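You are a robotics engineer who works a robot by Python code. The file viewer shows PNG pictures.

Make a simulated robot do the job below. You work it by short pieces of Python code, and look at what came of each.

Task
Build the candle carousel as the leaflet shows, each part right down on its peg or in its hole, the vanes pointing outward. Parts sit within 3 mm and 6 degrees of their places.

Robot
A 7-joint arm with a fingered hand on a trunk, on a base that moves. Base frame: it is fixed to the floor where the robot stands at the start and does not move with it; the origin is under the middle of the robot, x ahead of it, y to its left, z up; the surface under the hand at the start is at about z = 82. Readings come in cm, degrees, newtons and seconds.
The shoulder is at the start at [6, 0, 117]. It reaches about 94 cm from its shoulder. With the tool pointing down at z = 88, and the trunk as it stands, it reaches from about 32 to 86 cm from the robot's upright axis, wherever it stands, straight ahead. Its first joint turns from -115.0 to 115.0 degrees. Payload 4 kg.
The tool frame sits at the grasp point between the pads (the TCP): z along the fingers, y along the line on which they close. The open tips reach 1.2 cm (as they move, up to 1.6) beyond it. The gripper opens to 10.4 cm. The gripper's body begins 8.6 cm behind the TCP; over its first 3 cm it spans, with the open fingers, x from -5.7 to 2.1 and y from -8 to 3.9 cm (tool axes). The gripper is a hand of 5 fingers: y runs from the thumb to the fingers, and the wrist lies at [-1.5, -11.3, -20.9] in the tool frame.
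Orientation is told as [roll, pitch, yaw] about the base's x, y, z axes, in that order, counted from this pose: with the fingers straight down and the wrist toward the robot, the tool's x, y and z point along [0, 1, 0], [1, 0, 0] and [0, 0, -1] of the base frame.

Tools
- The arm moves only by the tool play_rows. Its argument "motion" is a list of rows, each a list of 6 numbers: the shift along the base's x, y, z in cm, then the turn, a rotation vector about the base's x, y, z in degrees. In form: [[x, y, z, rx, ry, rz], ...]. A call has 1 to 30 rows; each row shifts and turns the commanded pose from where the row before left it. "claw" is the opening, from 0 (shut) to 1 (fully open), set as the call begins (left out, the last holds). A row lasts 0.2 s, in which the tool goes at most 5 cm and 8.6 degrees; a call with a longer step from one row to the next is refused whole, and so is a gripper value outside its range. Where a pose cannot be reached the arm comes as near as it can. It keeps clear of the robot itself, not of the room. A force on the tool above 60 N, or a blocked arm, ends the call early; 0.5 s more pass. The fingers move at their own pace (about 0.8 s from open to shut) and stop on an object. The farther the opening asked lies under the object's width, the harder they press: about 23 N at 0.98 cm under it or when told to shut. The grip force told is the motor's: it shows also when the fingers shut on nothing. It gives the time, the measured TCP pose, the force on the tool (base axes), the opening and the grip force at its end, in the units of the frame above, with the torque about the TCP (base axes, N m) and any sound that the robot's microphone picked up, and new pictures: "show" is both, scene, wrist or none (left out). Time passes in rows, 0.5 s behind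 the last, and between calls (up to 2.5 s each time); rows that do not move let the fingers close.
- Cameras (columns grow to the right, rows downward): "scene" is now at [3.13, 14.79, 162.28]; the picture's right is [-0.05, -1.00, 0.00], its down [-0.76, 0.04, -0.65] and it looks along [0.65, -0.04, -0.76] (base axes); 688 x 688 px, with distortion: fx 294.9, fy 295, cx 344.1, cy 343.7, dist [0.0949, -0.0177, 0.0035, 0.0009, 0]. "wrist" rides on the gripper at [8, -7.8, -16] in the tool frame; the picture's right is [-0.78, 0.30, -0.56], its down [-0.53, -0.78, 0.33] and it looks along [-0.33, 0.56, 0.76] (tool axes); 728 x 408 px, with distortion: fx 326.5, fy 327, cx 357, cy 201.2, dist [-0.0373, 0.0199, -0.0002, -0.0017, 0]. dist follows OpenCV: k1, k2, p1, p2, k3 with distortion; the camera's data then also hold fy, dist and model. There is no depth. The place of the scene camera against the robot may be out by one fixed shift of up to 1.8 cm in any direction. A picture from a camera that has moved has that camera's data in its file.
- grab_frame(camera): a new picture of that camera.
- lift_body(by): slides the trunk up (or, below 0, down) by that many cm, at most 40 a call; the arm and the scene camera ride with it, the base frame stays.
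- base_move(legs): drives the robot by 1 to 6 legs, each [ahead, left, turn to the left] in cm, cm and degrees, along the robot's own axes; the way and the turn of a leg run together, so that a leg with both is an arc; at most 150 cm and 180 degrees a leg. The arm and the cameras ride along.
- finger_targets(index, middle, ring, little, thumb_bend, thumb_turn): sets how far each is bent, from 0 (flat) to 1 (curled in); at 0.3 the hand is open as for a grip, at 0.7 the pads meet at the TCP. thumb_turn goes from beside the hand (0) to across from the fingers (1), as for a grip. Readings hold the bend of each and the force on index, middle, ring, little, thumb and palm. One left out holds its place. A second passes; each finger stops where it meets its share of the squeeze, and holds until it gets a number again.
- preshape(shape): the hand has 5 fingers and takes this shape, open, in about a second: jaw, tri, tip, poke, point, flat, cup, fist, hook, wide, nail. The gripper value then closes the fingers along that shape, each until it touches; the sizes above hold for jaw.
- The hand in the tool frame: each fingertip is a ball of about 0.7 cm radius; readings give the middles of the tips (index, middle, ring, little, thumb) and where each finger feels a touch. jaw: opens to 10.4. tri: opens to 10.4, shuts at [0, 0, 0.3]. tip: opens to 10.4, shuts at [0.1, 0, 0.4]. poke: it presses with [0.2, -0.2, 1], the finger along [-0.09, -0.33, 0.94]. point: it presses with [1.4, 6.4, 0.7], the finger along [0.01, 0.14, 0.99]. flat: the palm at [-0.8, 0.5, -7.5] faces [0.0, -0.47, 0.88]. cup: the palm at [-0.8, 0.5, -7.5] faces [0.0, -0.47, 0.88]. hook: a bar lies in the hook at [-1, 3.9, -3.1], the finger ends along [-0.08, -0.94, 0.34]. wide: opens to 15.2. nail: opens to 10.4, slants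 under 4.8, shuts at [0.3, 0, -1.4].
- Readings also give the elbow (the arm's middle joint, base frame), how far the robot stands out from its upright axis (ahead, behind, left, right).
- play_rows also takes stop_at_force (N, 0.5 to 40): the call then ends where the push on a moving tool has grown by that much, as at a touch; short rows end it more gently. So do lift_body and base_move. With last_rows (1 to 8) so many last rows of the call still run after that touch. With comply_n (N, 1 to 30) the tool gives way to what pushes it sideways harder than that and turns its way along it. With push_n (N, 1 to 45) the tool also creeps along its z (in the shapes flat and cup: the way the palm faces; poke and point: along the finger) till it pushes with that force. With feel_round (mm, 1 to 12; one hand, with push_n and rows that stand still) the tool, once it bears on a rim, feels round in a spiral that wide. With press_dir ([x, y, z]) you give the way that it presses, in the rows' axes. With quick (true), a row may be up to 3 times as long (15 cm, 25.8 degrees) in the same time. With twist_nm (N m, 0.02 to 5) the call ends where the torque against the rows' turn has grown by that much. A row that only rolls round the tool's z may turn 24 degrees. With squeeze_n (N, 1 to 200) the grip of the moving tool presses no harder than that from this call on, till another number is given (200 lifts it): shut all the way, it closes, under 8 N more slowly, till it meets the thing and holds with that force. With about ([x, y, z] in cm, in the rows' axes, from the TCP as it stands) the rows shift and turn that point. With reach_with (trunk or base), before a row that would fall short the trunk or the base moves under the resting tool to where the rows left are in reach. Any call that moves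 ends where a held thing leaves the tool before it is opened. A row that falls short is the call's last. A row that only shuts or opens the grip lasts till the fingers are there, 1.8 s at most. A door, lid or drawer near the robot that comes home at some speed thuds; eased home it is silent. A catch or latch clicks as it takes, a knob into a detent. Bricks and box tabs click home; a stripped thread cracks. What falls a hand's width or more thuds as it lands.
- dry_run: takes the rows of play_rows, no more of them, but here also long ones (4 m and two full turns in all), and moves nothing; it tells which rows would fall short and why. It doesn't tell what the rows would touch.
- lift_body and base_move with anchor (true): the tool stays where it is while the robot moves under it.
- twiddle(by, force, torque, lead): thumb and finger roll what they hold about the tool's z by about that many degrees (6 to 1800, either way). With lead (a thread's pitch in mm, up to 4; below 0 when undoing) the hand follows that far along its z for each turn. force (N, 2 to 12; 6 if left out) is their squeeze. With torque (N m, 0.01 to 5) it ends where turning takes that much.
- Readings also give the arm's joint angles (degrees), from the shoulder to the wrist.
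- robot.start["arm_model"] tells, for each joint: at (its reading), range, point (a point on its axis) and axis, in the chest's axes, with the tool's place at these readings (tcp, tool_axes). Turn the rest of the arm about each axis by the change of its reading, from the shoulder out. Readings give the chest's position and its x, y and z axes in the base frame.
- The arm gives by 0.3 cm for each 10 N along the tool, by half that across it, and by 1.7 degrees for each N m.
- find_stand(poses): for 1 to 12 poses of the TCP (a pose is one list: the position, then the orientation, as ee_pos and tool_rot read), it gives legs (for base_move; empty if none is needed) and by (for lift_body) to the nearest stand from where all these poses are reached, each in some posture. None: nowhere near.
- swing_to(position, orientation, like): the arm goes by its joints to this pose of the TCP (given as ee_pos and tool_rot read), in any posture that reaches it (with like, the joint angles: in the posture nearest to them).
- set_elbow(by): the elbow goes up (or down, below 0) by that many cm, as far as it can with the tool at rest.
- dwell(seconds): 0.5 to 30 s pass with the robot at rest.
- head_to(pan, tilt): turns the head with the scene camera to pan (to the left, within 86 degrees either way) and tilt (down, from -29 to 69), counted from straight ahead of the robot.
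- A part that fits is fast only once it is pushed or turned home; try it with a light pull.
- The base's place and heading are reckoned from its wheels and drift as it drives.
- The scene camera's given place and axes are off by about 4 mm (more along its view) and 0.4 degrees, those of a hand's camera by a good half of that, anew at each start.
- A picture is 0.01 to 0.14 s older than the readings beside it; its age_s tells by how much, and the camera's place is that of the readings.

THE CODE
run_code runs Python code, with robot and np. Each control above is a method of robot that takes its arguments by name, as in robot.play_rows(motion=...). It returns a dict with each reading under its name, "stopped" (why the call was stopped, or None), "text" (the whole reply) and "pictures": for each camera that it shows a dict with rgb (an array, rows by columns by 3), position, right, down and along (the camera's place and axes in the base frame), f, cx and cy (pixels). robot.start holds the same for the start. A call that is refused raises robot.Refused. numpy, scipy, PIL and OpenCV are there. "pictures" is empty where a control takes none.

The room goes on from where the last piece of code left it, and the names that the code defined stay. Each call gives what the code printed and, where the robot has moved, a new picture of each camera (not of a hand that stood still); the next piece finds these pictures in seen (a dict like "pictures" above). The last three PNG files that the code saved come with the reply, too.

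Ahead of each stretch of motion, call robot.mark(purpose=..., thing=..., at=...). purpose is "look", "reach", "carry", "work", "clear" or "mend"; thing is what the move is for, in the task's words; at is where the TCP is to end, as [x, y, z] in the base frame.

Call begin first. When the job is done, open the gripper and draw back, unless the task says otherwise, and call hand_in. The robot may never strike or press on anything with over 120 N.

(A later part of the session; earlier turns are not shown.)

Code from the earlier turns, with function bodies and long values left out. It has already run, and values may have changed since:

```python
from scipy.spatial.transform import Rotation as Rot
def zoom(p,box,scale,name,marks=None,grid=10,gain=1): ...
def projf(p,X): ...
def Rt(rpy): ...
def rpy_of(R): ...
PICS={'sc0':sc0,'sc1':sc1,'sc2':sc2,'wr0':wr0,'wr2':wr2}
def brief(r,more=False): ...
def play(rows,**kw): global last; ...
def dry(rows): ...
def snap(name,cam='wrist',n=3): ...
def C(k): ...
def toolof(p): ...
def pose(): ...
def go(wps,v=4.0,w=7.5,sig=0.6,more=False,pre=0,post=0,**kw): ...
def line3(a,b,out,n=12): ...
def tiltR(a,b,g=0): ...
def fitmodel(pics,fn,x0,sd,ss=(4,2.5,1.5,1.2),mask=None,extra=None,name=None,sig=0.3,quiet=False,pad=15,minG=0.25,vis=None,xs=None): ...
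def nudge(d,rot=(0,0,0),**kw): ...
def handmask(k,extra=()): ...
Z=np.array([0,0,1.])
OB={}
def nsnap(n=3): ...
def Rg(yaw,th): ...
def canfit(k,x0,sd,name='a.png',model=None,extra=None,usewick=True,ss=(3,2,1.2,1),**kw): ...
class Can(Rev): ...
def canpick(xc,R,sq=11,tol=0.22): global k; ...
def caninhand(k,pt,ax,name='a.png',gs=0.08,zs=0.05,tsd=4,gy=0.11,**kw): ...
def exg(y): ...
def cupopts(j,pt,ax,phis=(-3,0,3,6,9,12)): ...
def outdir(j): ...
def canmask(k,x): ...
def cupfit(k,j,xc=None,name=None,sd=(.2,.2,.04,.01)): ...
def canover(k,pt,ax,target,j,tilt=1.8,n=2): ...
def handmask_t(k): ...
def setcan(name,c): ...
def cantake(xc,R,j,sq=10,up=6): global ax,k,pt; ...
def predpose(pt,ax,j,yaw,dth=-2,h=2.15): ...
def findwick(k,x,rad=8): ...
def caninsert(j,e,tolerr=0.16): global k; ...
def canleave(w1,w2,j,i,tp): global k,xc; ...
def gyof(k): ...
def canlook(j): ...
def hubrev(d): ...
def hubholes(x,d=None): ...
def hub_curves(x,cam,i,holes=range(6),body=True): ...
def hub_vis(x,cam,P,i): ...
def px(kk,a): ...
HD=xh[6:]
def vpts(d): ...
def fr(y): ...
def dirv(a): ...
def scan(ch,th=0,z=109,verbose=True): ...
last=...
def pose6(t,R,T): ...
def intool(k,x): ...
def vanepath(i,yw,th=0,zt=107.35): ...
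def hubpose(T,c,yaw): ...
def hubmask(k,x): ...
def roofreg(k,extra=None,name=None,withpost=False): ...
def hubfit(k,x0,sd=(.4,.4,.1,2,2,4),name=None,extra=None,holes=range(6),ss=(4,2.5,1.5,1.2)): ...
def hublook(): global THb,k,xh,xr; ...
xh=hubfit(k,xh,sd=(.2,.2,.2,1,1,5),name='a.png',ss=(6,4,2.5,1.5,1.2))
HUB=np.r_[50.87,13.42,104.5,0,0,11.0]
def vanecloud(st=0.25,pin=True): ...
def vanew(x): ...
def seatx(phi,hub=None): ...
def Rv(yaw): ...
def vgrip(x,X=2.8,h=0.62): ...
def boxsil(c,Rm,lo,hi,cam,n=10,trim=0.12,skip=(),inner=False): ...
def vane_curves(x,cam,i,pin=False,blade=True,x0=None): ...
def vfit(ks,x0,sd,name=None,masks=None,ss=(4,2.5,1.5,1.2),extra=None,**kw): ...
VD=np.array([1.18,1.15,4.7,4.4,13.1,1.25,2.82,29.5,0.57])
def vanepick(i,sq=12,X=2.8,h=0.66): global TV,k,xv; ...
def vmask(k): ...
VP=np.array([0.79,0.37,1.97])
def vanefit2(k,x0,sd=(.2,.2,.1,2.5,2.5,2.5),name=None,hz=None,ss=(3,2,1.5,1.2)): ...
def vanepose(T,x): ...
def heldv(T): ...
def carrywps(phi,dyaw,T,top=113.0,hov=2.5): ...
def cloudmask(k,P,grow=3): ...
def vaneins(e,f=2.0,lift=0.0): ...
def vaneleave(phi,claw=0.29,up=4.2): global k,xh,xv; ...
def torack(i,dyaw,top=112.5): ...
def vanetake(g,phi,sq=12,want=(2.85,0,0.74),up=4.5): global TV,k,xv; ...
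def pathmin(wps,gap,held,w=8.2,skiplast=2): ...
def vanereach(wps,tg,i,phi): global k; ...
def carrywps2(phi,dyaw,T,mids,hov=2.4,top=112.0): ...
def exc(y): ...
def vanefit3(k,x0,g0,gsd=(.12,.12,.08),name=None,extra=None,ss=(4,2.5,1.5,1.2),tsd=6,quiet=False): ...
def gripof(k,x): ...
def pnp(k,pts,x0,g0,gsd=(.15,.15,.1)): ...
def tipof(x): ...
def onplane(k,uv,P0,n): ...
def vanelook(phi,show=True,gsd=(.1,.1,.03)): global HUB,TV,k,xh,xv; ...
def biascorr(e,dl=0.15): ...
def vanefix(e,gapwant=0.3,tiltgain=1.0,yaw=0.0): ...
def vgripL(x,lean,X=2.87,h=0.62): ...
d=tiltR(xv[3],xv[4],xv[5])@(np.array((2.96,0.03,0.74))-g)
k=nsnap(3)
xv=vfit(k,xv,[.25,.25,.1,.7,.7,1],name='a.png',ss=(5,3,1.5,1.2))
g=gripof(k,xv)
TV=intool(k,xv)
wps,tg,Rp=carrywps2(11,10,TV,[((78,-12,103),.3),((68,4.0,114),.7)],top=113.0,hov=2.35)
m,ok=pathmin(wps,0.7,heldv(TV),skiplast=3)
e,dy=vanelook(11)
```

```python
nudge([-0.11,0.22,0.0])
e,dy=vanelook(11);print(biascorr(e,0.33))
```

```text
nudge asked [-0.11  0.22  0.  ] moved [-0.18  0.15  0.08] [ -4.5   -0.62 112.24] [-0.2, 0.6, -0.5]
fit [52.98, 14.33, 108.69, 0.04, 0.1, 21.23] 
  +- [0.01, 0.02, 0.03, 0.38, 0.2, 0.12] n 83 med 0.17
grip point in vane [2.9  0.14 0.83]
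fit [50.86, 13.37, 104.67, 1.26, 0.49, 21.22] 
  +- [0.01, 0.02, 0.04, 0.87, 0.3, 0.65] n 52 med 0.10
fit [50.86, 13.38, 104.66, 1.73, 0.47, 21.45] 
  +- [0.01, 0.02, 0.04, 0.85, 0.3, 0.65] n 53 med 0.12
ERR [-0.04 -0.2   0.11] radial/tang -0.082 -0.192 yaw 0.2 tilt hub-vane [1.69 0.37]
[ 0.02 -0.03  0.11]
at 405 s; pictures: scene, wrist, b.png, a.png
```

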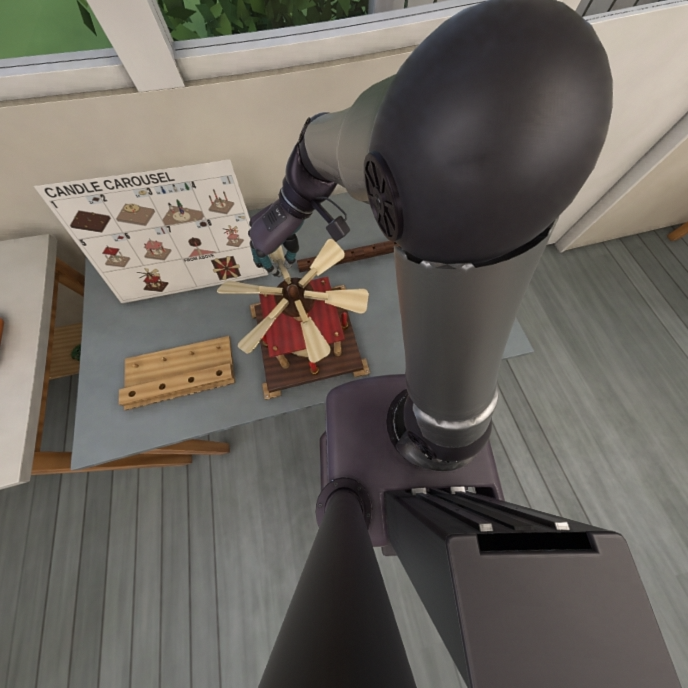

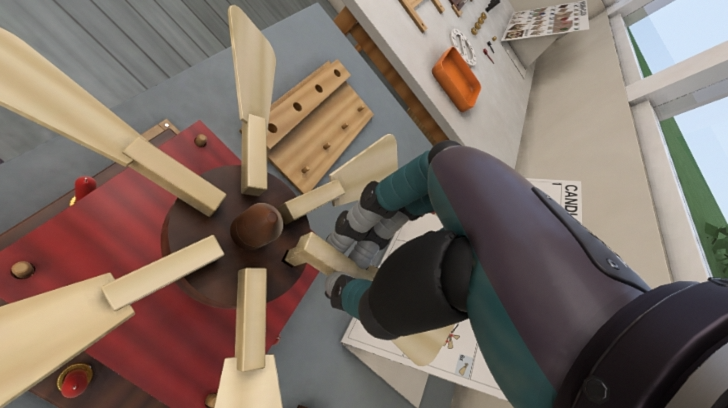

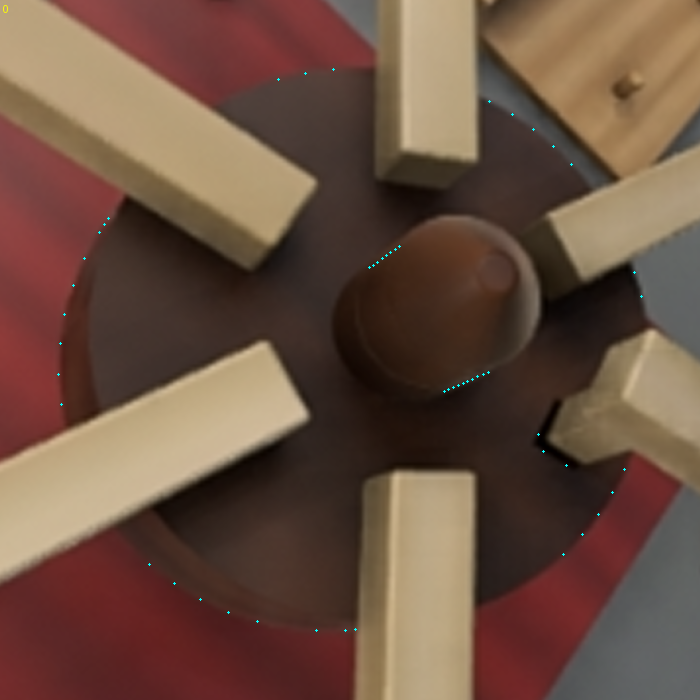

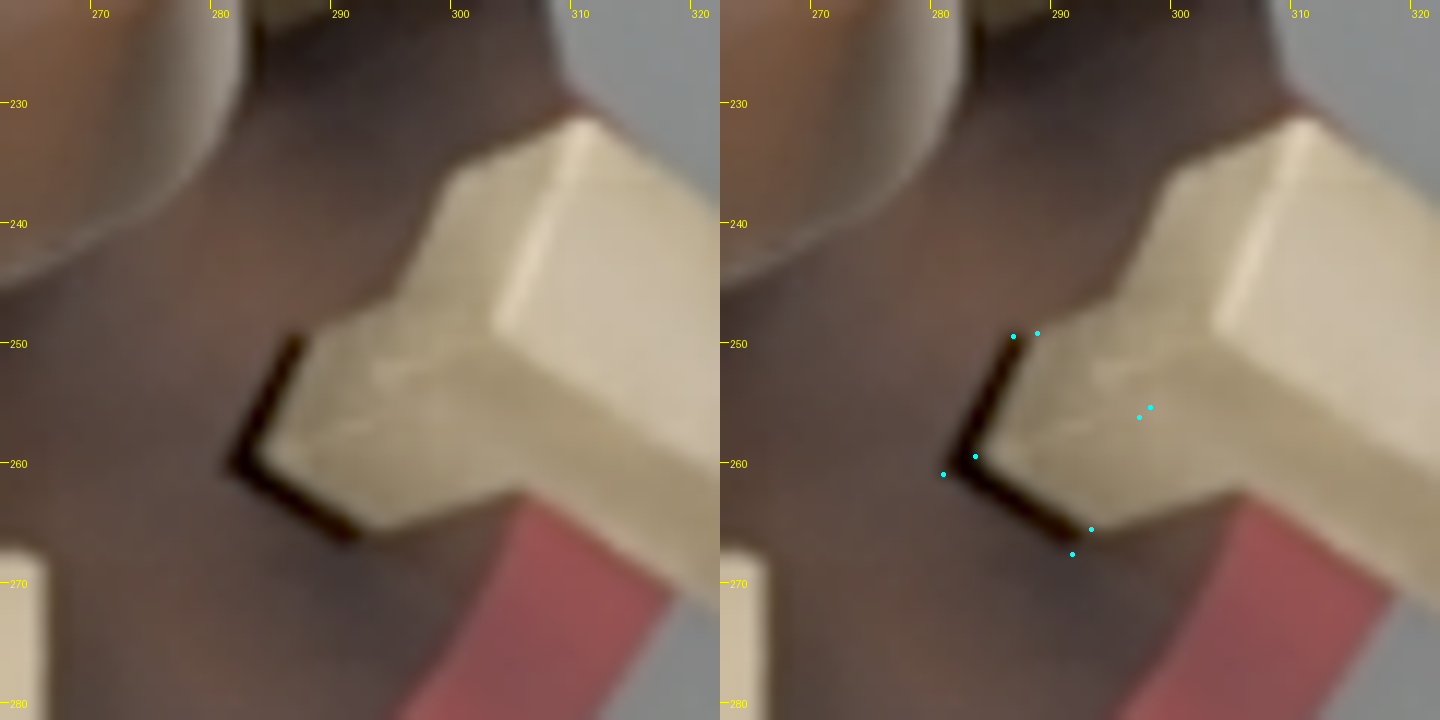

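```python
d=-0.02*dirv(21)-0.015*dirv(111)
left=vaneins(np.array([d[0],d[1],-0.05]),f=2.5)
e,dy=vanelook(11)
```

```text
time_s 408.4 | stopped stopped in row 11: the force on the tool changed by as much as was asked; the commanded pose now lies on the row's line, as far along as the tool got | ee_pos [55.4, 15.64, 107.85] | tool_rot [-4.3, -0.6, 112.2] | wrist_force [0.1, 0.0, 0.3] | moment [-0.02, -0.02, 0.0] | finger_gap 0.51 | grasp_force 11.9 | finger forces [7.1, 6.5, 0.0, 0.0, 12.6, 0.1] | joint angles [-40.7, 21.3, -22.4, 107.7, 53.4, 63.2, -123.9]
tips [[0.87, 0.92, 0.44], [-0.79, 0.91, 0.41], [-2.54, -0.38, -6.47], [-3.68, -0.55, -7.13], [-0.02, -1.33, 0.26]]
   > touch: [[1.01, 0.57, 0.48], [-0.9, 0.41, 0.43], -, -, [0.05, -0.83, 0.25]]
   > joints allow a turn about the tool's z of: [70.0, -150.0]
   > stopped in row 11: the force on the tool changed by as much as was asked; the commanded pose now lies on the row's line, as far along as the tool got
moved [ 0.01  0.03 -2.1 ] left -0.08
fit [53.02, 14.33, 106.61, 0.07, 0.44, 21.82] 
  +- [0.01, 0.02, 0.03, 0.64, 0.26, 0.13] n 73 med 0.18
grip point in vane [2.89 0.15 0.83]
fit [50.91, 13.33, 104.57, -0.17, 1.77, 21.45] 
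  +- [0.01, 0.02, 0.04, 0.81, 0.32, 3.0] n 43 med 0.10
fit [50.9, 13.33, 104.57, -0.35, 1.9, 21.45] 
  +- [0.01, 0.02, 0.04, 0.78, 0.31, 3.0] n 45 med 0.10
ERR [ 0.03 -0.19  2.  ] radial/tang -0.001 -0.189 yaw -0.4 tilt hub-vane [-0.42  1.46]
at 408 s; pictures: scene, wrist, b.png, a.png
```

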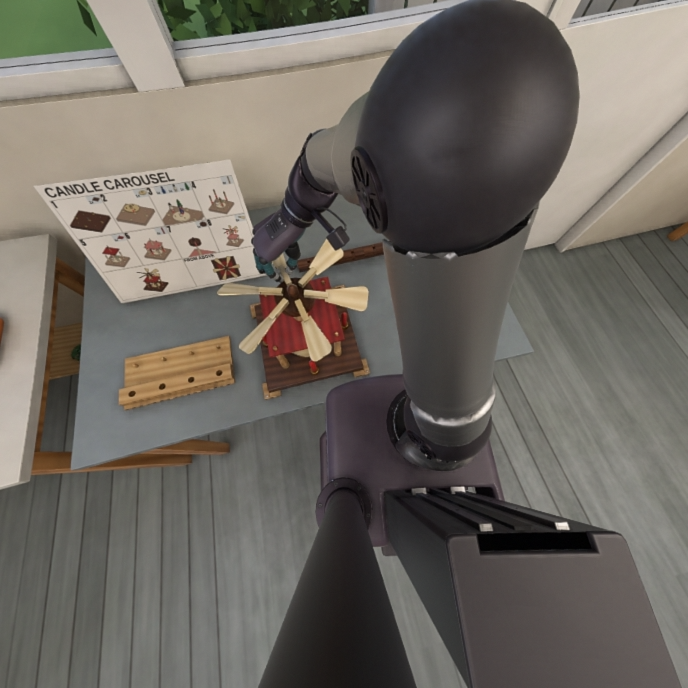

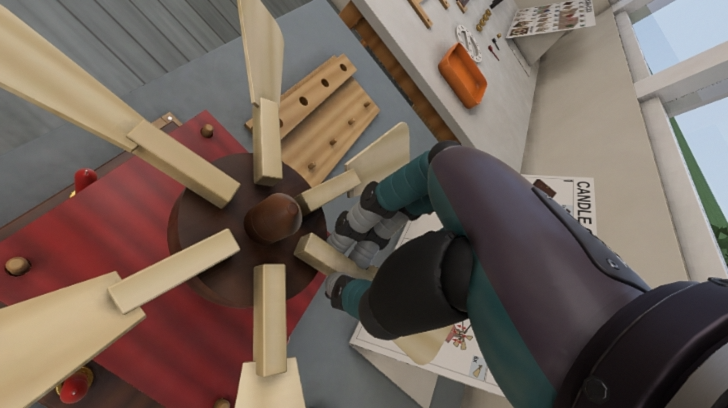

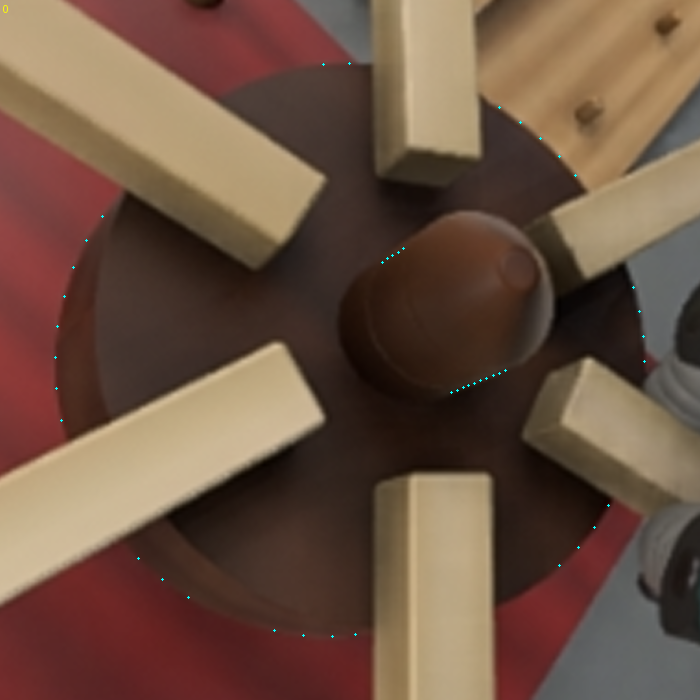

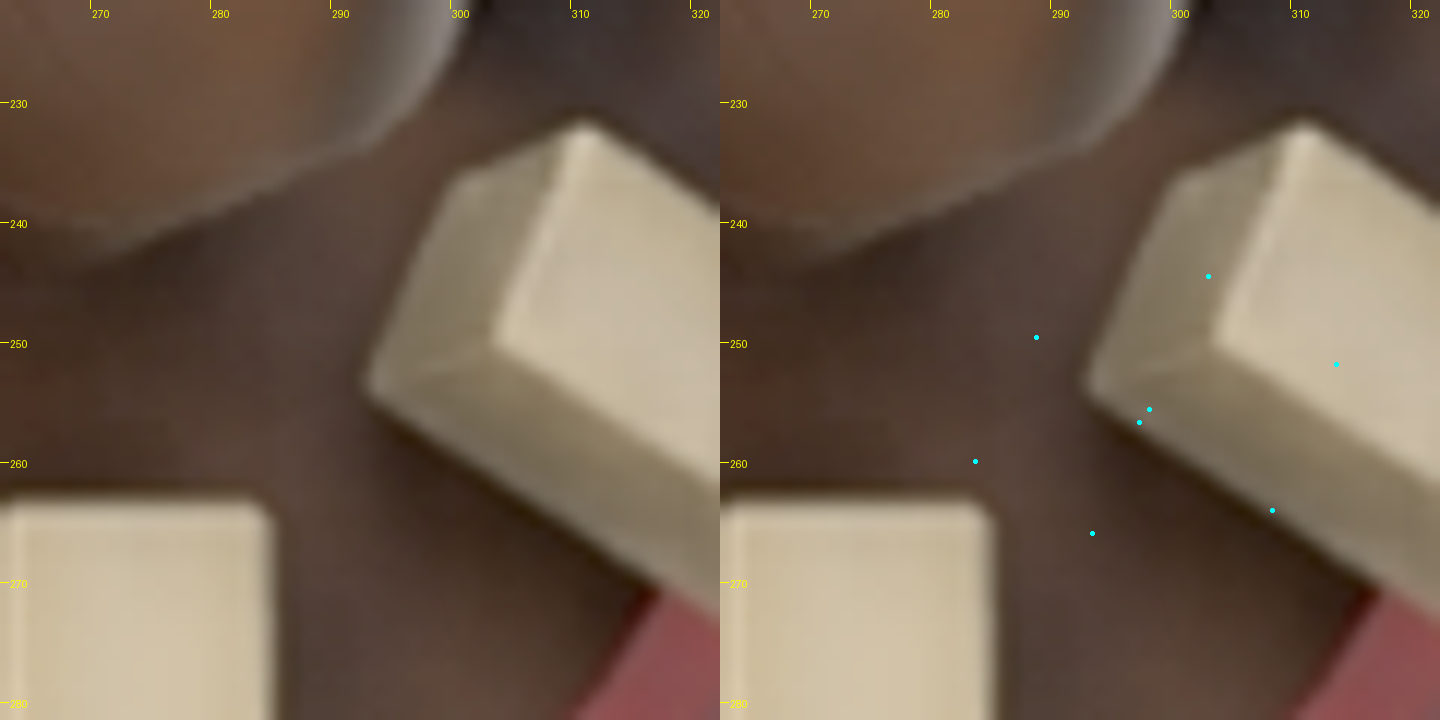

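```python
ks=[a for a in PICS if a.startswith('w')][-16:];print(ks,[ (a,PICS[a]['rpy'][2]) for a in ks])
kk=[a for a in ks if abs(PICS[a]['rpy'][2]-53.6)<1][-1]
zoom(PICS[kk],(295,90,375,170),10,'a.png',grid=10,gain=1.2)
print([a for a in PICS if not a.startswith('w')])
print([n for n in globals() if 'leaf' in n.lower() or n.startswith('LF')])
```

```text
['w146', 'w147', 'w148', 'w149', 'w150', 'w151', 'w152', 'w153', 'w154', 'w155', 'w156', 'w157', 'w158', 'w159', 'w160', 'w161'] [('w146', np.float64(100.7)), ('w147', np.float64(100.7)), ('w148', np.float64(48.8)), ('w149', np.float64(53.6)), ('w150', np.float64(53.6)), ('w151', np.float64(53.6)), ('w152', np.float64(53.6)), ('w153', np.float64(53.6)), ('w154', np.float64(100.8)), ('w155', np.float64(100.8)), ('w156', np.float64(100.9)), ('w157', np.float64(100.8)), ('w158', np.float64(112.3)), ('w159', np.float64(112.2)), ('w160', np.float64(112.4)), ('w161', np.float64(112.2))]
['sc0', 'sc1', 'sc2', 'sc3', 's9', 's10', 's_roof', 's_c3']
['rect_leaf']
at 408 s; pictures: a.png
```

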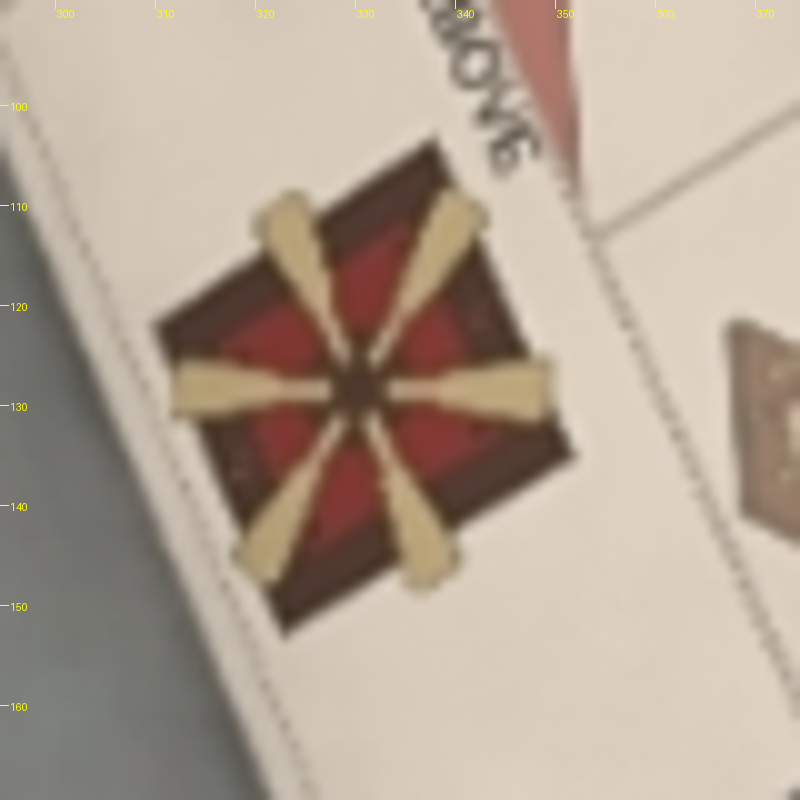

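```python
t,R=toolof(PICS[k]);c=xh[:3].copy();c[2]=t[2]
ang=-11.5;n=5;Rz=lambda a:Rot.from_euler('z',a,degrees=True).as_matrix()
fr=np.array([0,.12,.36,.64,.88,1]);P=[c+Rz(ang*f)@(t-c) for f in fr]
rows=[[*map(float,P[i+1]-P[i]),0,0,float(ang*(fr[i+1]-fr[i]))] for i in range(n)]
print(np.round(rows,2),dry(rows)['text'][:60])
robot.mark(purpose="work",thing="hub with vanes",at=P[-1].round(1).tolist())
r=play(rows,stop_at_force=4);brief(r,True)
HUB[5]+=ang
e,dy=vanelook(11)
```

```text
[[ 0.05 -0.11  0.    0.    0.   -1.38]
 [ 0.09 -0.23  0.    0.    0.   -2.76]
 [ 0.1  -0.28  0.    0.    0.   -3.22]
 [ 0.07 -0.24  0.    0.    0.   -2.76]
 [ 0.03 -0.12  0.    0.    0.   -1.38]] every row is in reach
fingertips at the last pose, as now be
time_s 410.1 | stopped None | ee_pos [55.76, 14.61, 107.85] | tool_rot [-4.3, -0.9, 100.8] | wrist_force [-1.0, 1.2, 2.8] | moment [0.03, 0.04, 0.03] | finger_gap 0.6 | grasp_force 12.0 | finger forces [9.0, 6.5, 0.0, 0.0, 13.2, 0.0] | joint angles [-40.7, 18.2, -23.5, 112.2, 56.6, 56.3, -118.6]
tips [[0.82, 0.95, 0.42], [-0.88, 0.87, 0.41], [-2.54, -0.38, -6.47], [-3.68, -0.55, -7.13], [-0.15, -1.28, 0.37]]
   > touch: [[0.96, 0.51, 0.56], [-0.91, 0.45, 0.24], -, -, [-0.06, -0.83, 0.34]]
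   > joints allow a turn about the tool's z of: [50.0, -160.0]
fit [53.2, 13.83, 106.54, 1.19, -0.56, 9.74] 
  +- [0.01, 0.02, 0.03, 0.99, 0.2, 0.12] n 69 med 0.18
grip point in vane [2.84 0.16 0.83]
fit [50.9, 13.26, 104.63, 0.75, 2.44, 9.95] 
  +- [0.01, 0.02, 0.03, 0.76, 0.47, 3.0] n 44 med 0.15
fit [50.9, 13.26, 104.63, 0.69, 2.56, 9.95] 
  +- [0.01, 0.02, 0.04, 0.76, 0.48, 3.0] n 43 med 0.09
ERR [-0.04 -0.25  2.08] radial/tang -0.087 -0.239 yaw 0.2 tilt hub-vane [-0.5   3.13]
at 410 s; pictures: scene, wrist, b.png, a.png
```

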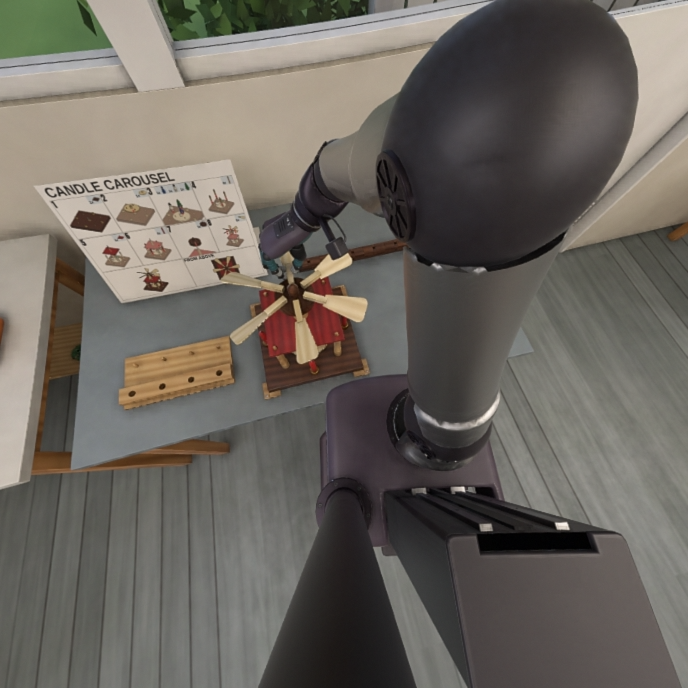

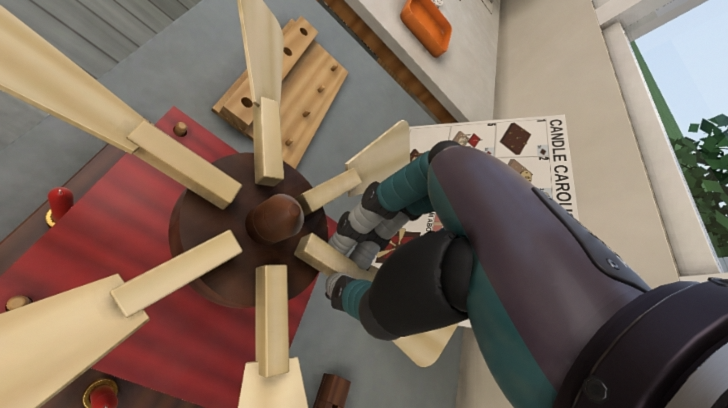

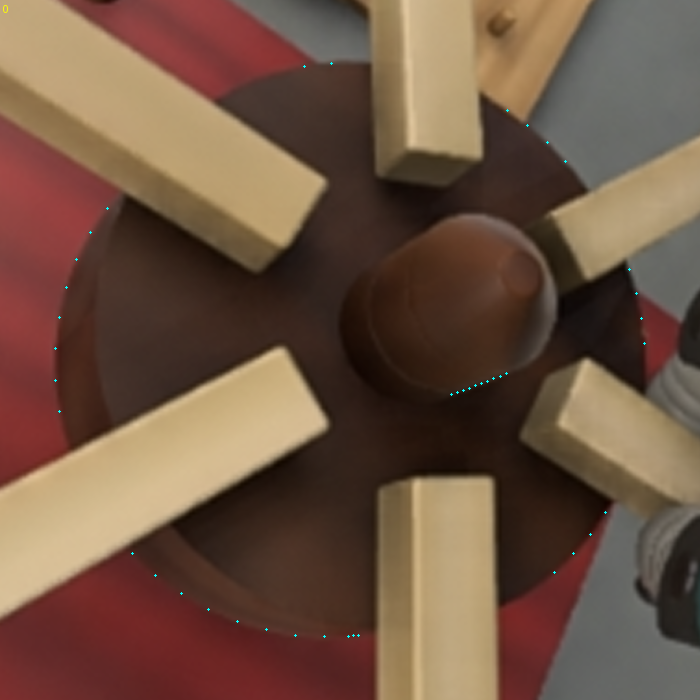

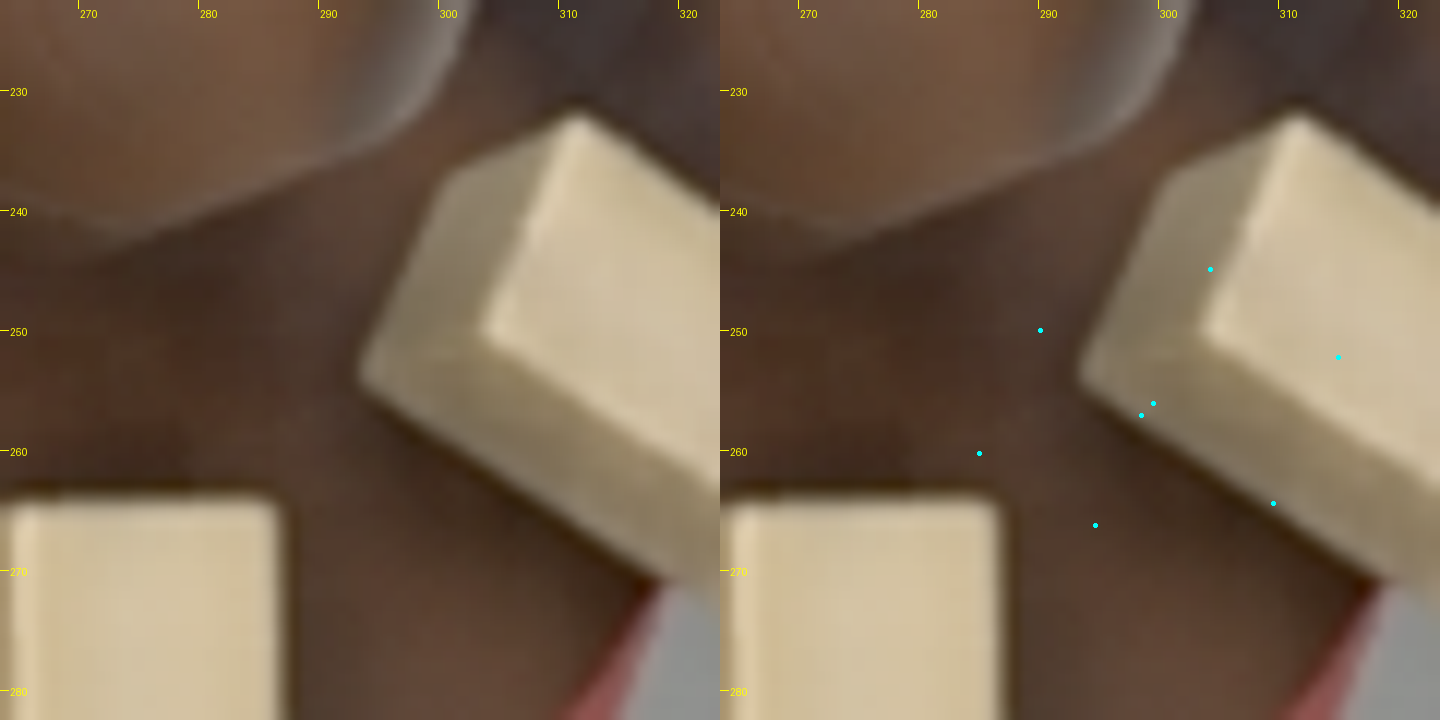

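```python
t,R=pose();robot.mark(purpose="clear",thing="vane",at=(t+Z*5).round(1).tolist())
r=play([[0,0,0.16,0,0,0]]);brief(r,True)
vaneleave(11,up=5.0)
```

```text
time_s 410.7 | stopped None | ee_pos [55.85, 14.57, 107.87] | tool_rot [-4.3, -0.8, 100.7] | wrist_force [0.1, 0.1, 0.5] | moment [-0.01, -0.02, -0.01] | finger_gap 0.6 | grasp_force 12.3 | finger forces [6.7, 6.5, 0.0, 0.0, 13.1, 0.0] | joint angles [-40.8, 18.0, -23.5, 112.2, 56.3, 56.4, -118.3]
tips [[0.82, 0.95, 0.42], [-0.88, 0.87, 0.41], [-2.54, -0.38, -6.47], [-3.68, -0.55, -7.13], [-0.15, -1.28, 0.37]]
   > touch: [[0.77, 0.44, 0.35], [-0.9, 0.43, 0.2], -, -, [-0.17, -0.8, 0.26]]
   > joints allow a turn about the tool's z of: [50.0, -160.0]
time_s 413.4 | stopped None | ee_pos [55.78, 14.7, 112.97] | tool_rot [-4.3, -0.8, 100.7] | wrist_force [-0.6, 0.4, -0.8] | moment [0.0, 0.0, -0.03] | finger_gap 2.94 | grasp_force 0.2 | finger forces [0.0, 0.1, 0.0, 0.0, 0.0, 0.0] | joint angles [-41.9, 12.7, -24.0, 108.6, 50.1, 60.5, -109.4]
   > joints allow a turn about the tool's z of: [50.0, -150.0]
fit [50.86, 13.36, 104.61, 0.21, 0.54, 9.95] 
  +- [0.01, 0.02, 0.05, 0.78, 0.41, 4.0] n 43 med 0.11
fit [53.12, 13.88, 106.78, 1.35, 2.01, 9.74] 
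  +- [0.04, 0.07, 0.19, 1.11, 0.64, 0.22] n 84 med 0.11
pin top - hole [0.06 0.14 0.  ] yaw off -0.21445252923209068
at 413 s; pictures: scene, wrist, a.png, c.png
```

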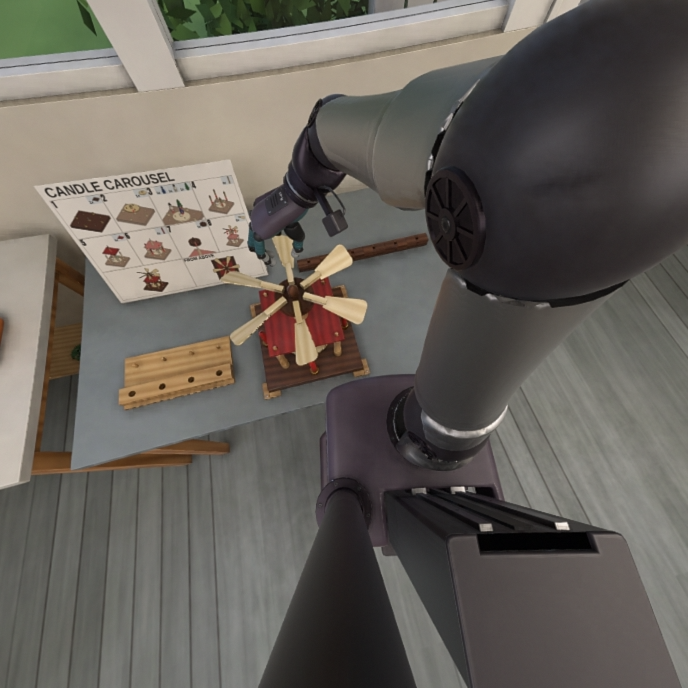

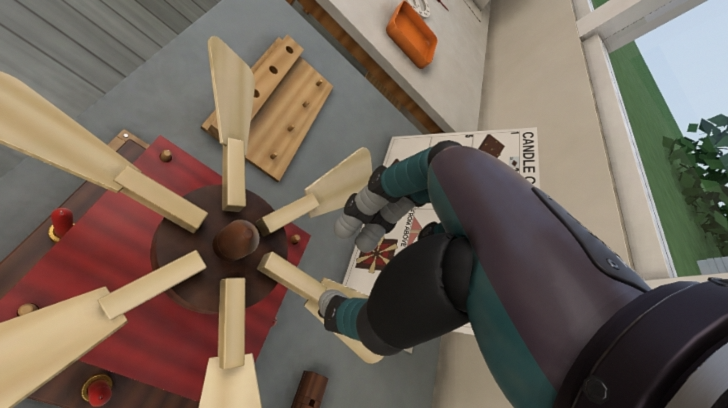

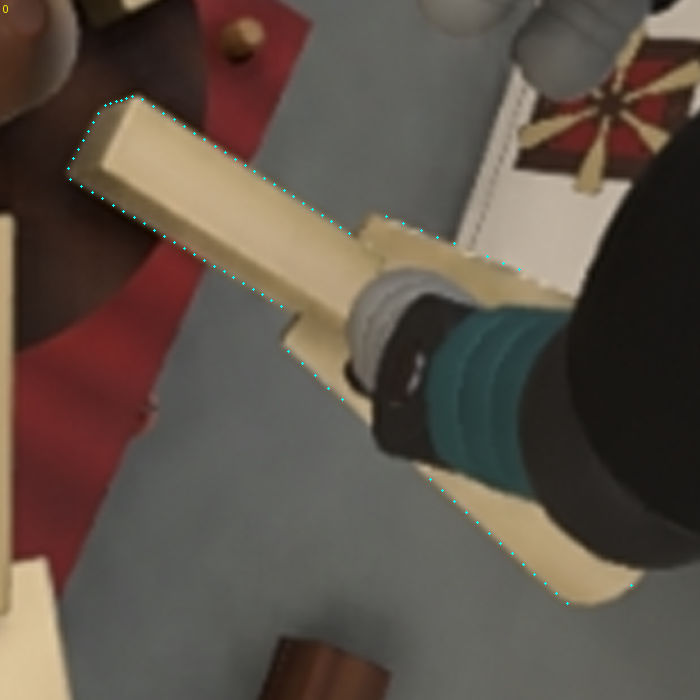

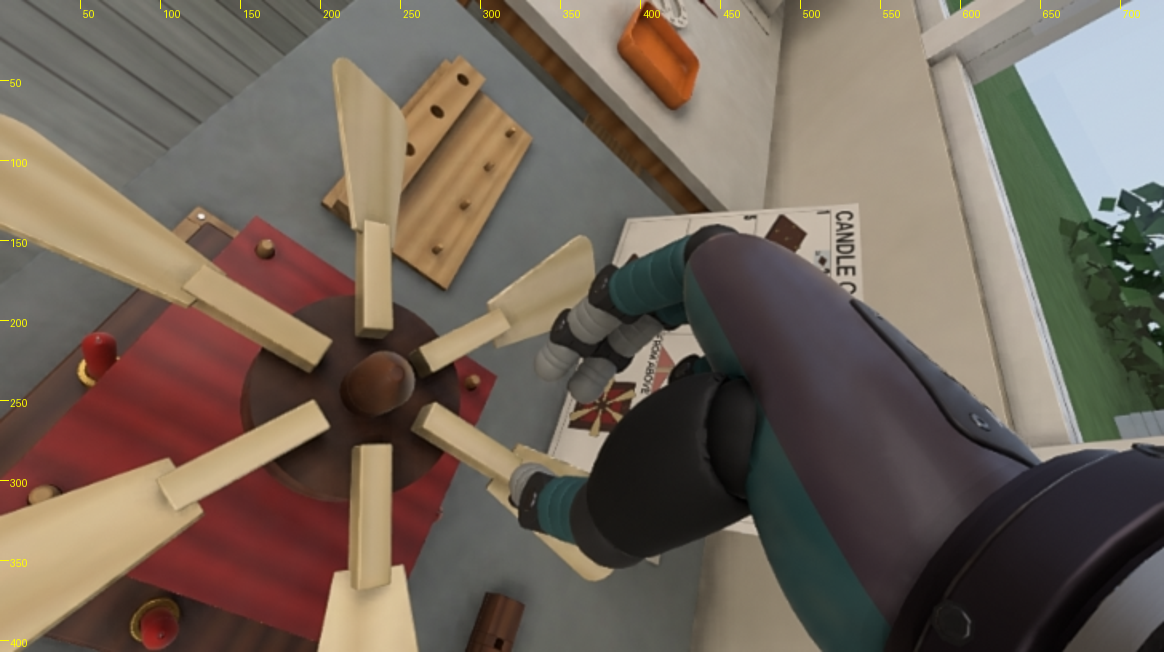

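```python
for a in [a for a in PICS if a.startswith('w')][-42:]: print(a,PICS[a]['tcp'],PICS[a]['rpy'],end=' | ')
```

```text
w122 [80.12 -0.59 86.07] [  5.2  -2.3 100.7] | w123 [79.91 -0.68 90.32] [  5.2  -2.3 100.7] | w124 [ 46.03  12.16 110.27] [  3.9  -1.3 -74.6] | w125 [ 45.99  12.36 110.53] [  2.1  -1.2 -74.5] | w126 [ 45.94  12.37 110.49] [ -0.6  -1.8 -74.5] | w127 [ 45.94  12.31 109.42] [ -0.7  -1.8 -74.4] | w128 [ 45.96  12.2  109.68] [ -0.7  -1.8 -74.5] | w129 [ 45.96  12.2  109.68] [ -0.7  -1.8 -74.5] | w130 [ 45.74  12.06 107.74] [ -0.7  -1.8 -74.4] | w131 [ 45.79  12.03 107.72] [ -0.7  -1.8 -74.5] | w132 [ 45.69  12.15 112.44] [ -0.7  -1.8 -74.5] | w133 [81.43 -7.56 88.59] [  5.1  -2.1 100.5] | w134 [81.35 -7.38 86.15] [  5.1  -2.1 100.5] | w135 [81.46 -7.53 85.66] [  5.1  -2.1 100.5] | w136 [81.33 -7.73 90.17] [  5.3  -1.9 100.5] | w137 [ 49.82   8.61 110.25] [  4.5   0.  -13.9] | w138 [ 49.64   8.57 110.01] [  4.2  -1.8 -13.9] | w139 [ 49.51   8.65 109.36] [  4.2  -1.8 -13.9] | w140 [ 49.66   8.39 109.54] [  4.2  -1.8 -13.9] | w141 [ 49.51   8.45 109.47] [  4.2  -1.8 -13.9] | w142 [ 49.46   8.29 108.17] [  4.2  -1.8 -13.9] | w143 [ 49.62   8.46 107.62] [  0.9  -1.  -14. ] | w144 [ 49.71   8.41 112.13] [  0.9  -0.9 -14.1] | w145 [ 82.53 -14.33  88.88] [  5.3  -2.  100.8] | w146 [ 82.86 -14.4   86.03] [  4.8  -2.4 100.7] | w147 [ 82.77 -14.5   90.28] [  4.8  -2.3 100.7] | w148 [ 55.01  10.16 109.91] [ 4.7  1.2 48.8] | w149 [ 54.91  10.14 109.57] [ 3.7  0.7 53.6] | w150 [ 54.94  10.21 109.62] [ 3.8  0.7 53.6] | w151 [ 54.71  10.29 109.76] [ 3.8  0.7 53.6] | w152 [ 54.73  10.34 107.76] [ 3.8  0.7 53.6] | w153 [ 54.51  10.4  112.2 ] [ 3.7  0.7 53.6] | w154 [ 84.14 -21.2   88.57] [ -2.9  -2.4 100.8] | w155 [ 83.83 -21.23  85.79] [ -2.9  -2.4 100.8] | w156 [ 84.06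 -21.38  85.63] [ -3.1  -2.2 100.9] | w157 [ 84.2  -21.54  89.99] [ -3.2  -1.9 100.8] | w158 [ 55.23  15.73 110.19] [ -4.2  -0.1 112.3] | w159 [ 55.7   15.45 109.87] [ -4.3  -0.5 112.2] | w160 [ 55.45  15.48 109.82] [ -4.4  -0.6 112.4] | w161 [ 55.4   15.64 107.85] [ -4.3  -0.6 112.2] | w162 [ 55.76  14.61 107.85] [ -4.3  -0.9 100.8] | w163 [ 55.78  14.7  112.97] [ -4.3  -0.8 100.7] |
at 413 s; pictures: none, as the robot has not moved
```

```python
import time
VW={'w129':([51.11,13.47,104.7,-1.2,-1.1,13.3],[1,2],3),'w132':([51.0,13.41,104.72,-0.68,-2.43,14.47],[1,2,3],None),
'w137':([50.97,13.4,104.51,-2.2,-1.68,13.67],[1,2,3],4),'w144':([50.9,13.47,104.52,-0.79,-0.41,18.15],[1,2,3,4],None),
'w148':([50.85,13.49,104.7,1.48,-1.3,19.5],[1,2,3,4],5),'w153':([50.95,13.36,104.67,0.96,-0.11,21.02],[1,2,3,4,5],None),
'w158':([50.79,13.4,104.56,1.82,0.41,21.6],[1,2,3,4,5],0),'w163':([50.86,13.36,104.61,0.21,0.54,9.95],[0,1,2,3,4,5],None)}
def rotorfit(VW,name='a.png',show=None):
    keys=list(VW);nv=len(keys);pics=[C(a) for a in keys]
    def vpose(y,i,j):
        h=y[6*i:6*i+6];Rh=tiltR(*h[3:6]);q=y[6*nv+6*j:6*nv+6*j+6];Rj=Rh@Rot.from_euler('z',60*j,degrees=True).as_matrix()
        Rm=Rj@tiltR(q[3],q[4],q[5]);pin=h[:3]+Rj@[3+q[0],q[1],HD[1]+q[2]]
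        return pin-Rm@[y[-1],0,0],Rm
    y0=np.r_[np.concatenate([VW[a][0] for a in keys]),np.tile([0,0,0,0,1.0,0],6),VD[0],VD[1],VP[0]]
    sd=np.r_[np.tile([.15,.15,.15,1.5,1.5,1.5],nv),np.tile([.03,.03,.4,1.2,1.2,1.5],6),.05,.1,.05]
    SG={};masks=[];hm=[]
    for i,a in enumerate(keys):
        cam=np.array(pics[i]['position'])
        for j in VW[a][1]:
            c,Rm=vpose(y0,i,j);v=Rm.T@(cam-c);SG[i,j]=np.where(v>np.array([4.0,.59,1.15]),1,np.where(v<np.array([0,-.59,0]),-1,0))
        js=list(VW[a][1]);pts=[vanew(seatx(VW[a][0][5]+60*j,np.array(VW[a][0]))) for j in js]
        if VW[a][2] is not None: pts+= [vanew(seatx(VW[a][0][5]+60*VW[a][2],np.array(VW[a][0])))+Z*z for z in(0.5,1.5,2.5)]
        hm.append(cloudmask(a,np.concatenate(pts),grow=3));masks.append(handmask(a))
    NH={}
    def fn(y,cam,i):
        a=keys[i];free=[j for j in range(6) if j not in VW[a][1]]
        out=hub_curves(y[6*i:6*i+6],cam,i,free,body=2);w,h=y[-3:-1]
        for j in VW[a][1]:
            c,Rm=vpose(y,i,j);camv=c+Rm@(np.array([2,0,h/2])+SG[i,j]*50)
            for ax,inn,p0,p1,o in boxsil(c,Rm,[0,-w/2,0],[4.0,w/2,h],camv,skip=((0,1),)):
                out.append((line3(p0,p1,o,[14,6,5][ax]),0,'g'))
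        return out
    def vis(y,cam,P,i):
        n=len(P);u=projf(pics[i],P);ish=any(len(c[0][0])==n and np.allclose(c[0][0],P) for c in hub_curves(y[6*i:6*i+6],cam,i,[j for j in range(6) if j not in VW[keys[i]][1]],body=2))
        ok=np.ones(n,bool)
        if ish: ok&=~hm[i][np.clip(u[:,1].round().astype(int),0,407),np.clip(u[:,0].round().astype(int),0,727)]&hub_vis(y[6*i:6*i+6],cam,P,i)
        else:
            h=y[6*i:6*i+6];Rh=tiltR(*h[3:6])
            for z,rr in((2.6,1.25),(3.2,1.25),(3.8,1.25),(4.3,1.25),(4.8,.85),(5.3,.45)):
                q=h[:3]+Rh[:,2]*z;d=P-cam;d/=np.linalg.norm(d,axis=1)[:,None];s=(q-cam)@d.T
                ok&=~((np.linalg.norm(cam+d*s[:,None]-q,axis=1)<rr)&(s<np.linalg.norm(P-cam,axis=1)))
        return ok
    t0=time.time();y=fitmodel(pics,fn,y0,sd,ss=(3,1.8,1.2),mask=masks,vis=vis,name=name,quiet=True);print(time.time()-t0)
    for i,a in enumerate(keys): print(a,y[6*i:6*i+6])
    for j in range(6): print('vane',11+60*j,'rad,tang,gap,roll,pitch,yaw',y[6*nv+6*j:6*nv+6*j+6])
    print('w,h,pin',y[-3:]);return y
yr=rotorfit(VW)
```

```text
219.65873074531555
w129 [ 51.11  13.46 104.71  -1.73  -1.2   13.18]
w132 [ 51.01  13.41 104.72  -1.38  -2.34  13.88]
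w137 [ 50.96  13.41 104.54  -1.9   -1.97  14.  ]
w144 [ 50.91  13.47 104.53  -0.49  -1.76  18.64]
w148 [ 50.85  13.47 104.75   0.14  -1.92  18.72]
w153 [ 50.94  13.35 104.72   0.11  -0.75  20.38]
w158 [ 50.8   13.39 104.6    0.32  -0.63  20.52]
w163 [ 50.86  13.36 104.61   0.08  -0.69  10.13]
vane 11 rad,tang,gap,roll,pitch,yaw [ 0.01 -0.    0.26  0.29  1.69 -0.91]
vane 71 rad,tang,gap,roll,pitch,yaw [ 0.   -0.02  0.18  0.95  1.97  0.26]
vane 131 rad,tang,gap,roll,pitch,yaw [-0.02 -0.01  0.21 -0.47  2.11  0.17]
vane 191 rad,tang,gap,roll,pitch,yaw [ 0.    0.03  0.21 -0.4   1.6   0.11]
vane 251 rad,tang,gap,roll,pitch,yaw [ 0.01 -0.01  0.18  0.29  1.67 -0.21]
vane 311 rad,tang,gap,roll,pitch,yaw [ 0.01 -0.01  0.08  0.18  1.36 -0.82]
w,h,pin [1.16 1.09 0.77]
at 413 s; pictures: a.png
```

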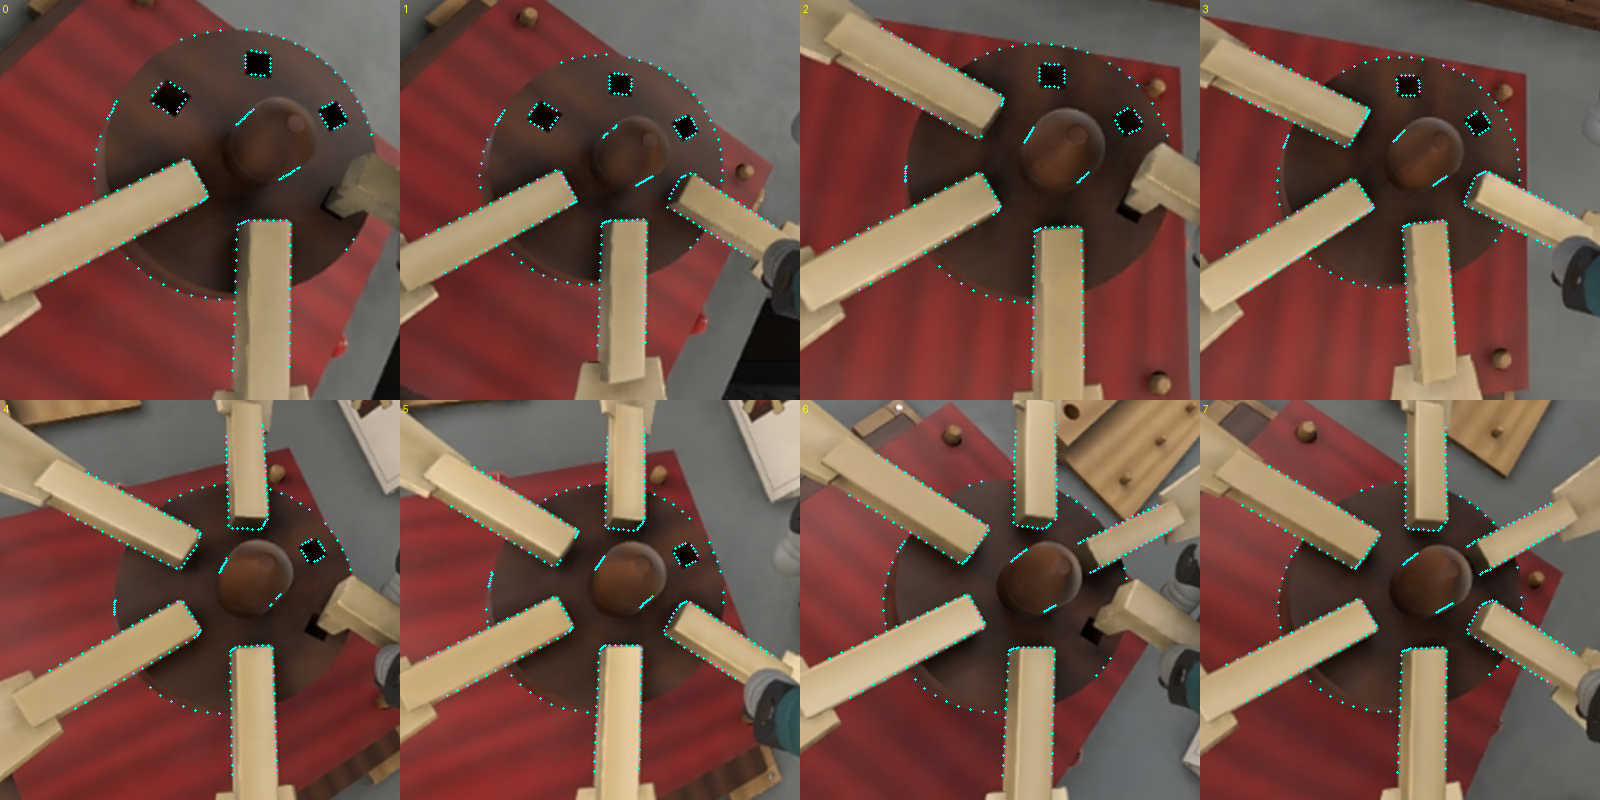

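```python
t,R=pose();tg=np.array([62,-11,121.]);Rp=Rt([0,0,96])
wps=[(np.array([57,10.5,118.]),R,3.5),(tg,Rp,4.2)]
m,ok=pathmin(wps,10.4,None,skiplast=0);print(m,ok)
if ok and m>2:
    robot.mark(purpose="clear",thing="candle carousel",at=tg.tolist())
    r=go(wps,claw=1.0,more=True)
    k=nsnap(5);snap('s_end',cam='scene',n=5)
    zoom(PICS[k],(150,0,450,290),4,'a.png',grid=50,gain=1.3)
    zoom(PICS['s_end'],(205,225,385,405),6,'b.png',grid=20,gain=1.2)
```

```text
rows 10 {'s71': (4.15, 0), 's311': (3.98, 0)} every row is in reach
3.98 True
time_s 416.4 | stopped None | ee_pos [61.93, -11.11, 121.38] | tool_rot [0.3, 0.0, 96.0] | wrist_force [-0.9, 0.5, -0.8] | moment [-0.02, 0.0, 0.0] | finger_gap 9.55 | grasp_force 0.2 | finger forces [0.0, 0.0, 0.0, 0.0, 0.1, 0.0] | joint angles [-14.6, 19.0, -39.6, 88.7, 43.1, 97.6, -123.8]
tips [[0.93, 5.85, 0.31], [-0.91, 6.0, 0.39], [-2.53, -0.69, -5.51], [-3.66, -0.95, -6.08], [-0.09, -5.84, 0.21]]
   > joints allow a turn about the tool's z of: [260.0, -60.0]
   true [ 61.77 -11.18 121.32] [ 0.23 -0.09 96.09]
at 425 s; pictures: scene, wrist, a.png, b.png
```

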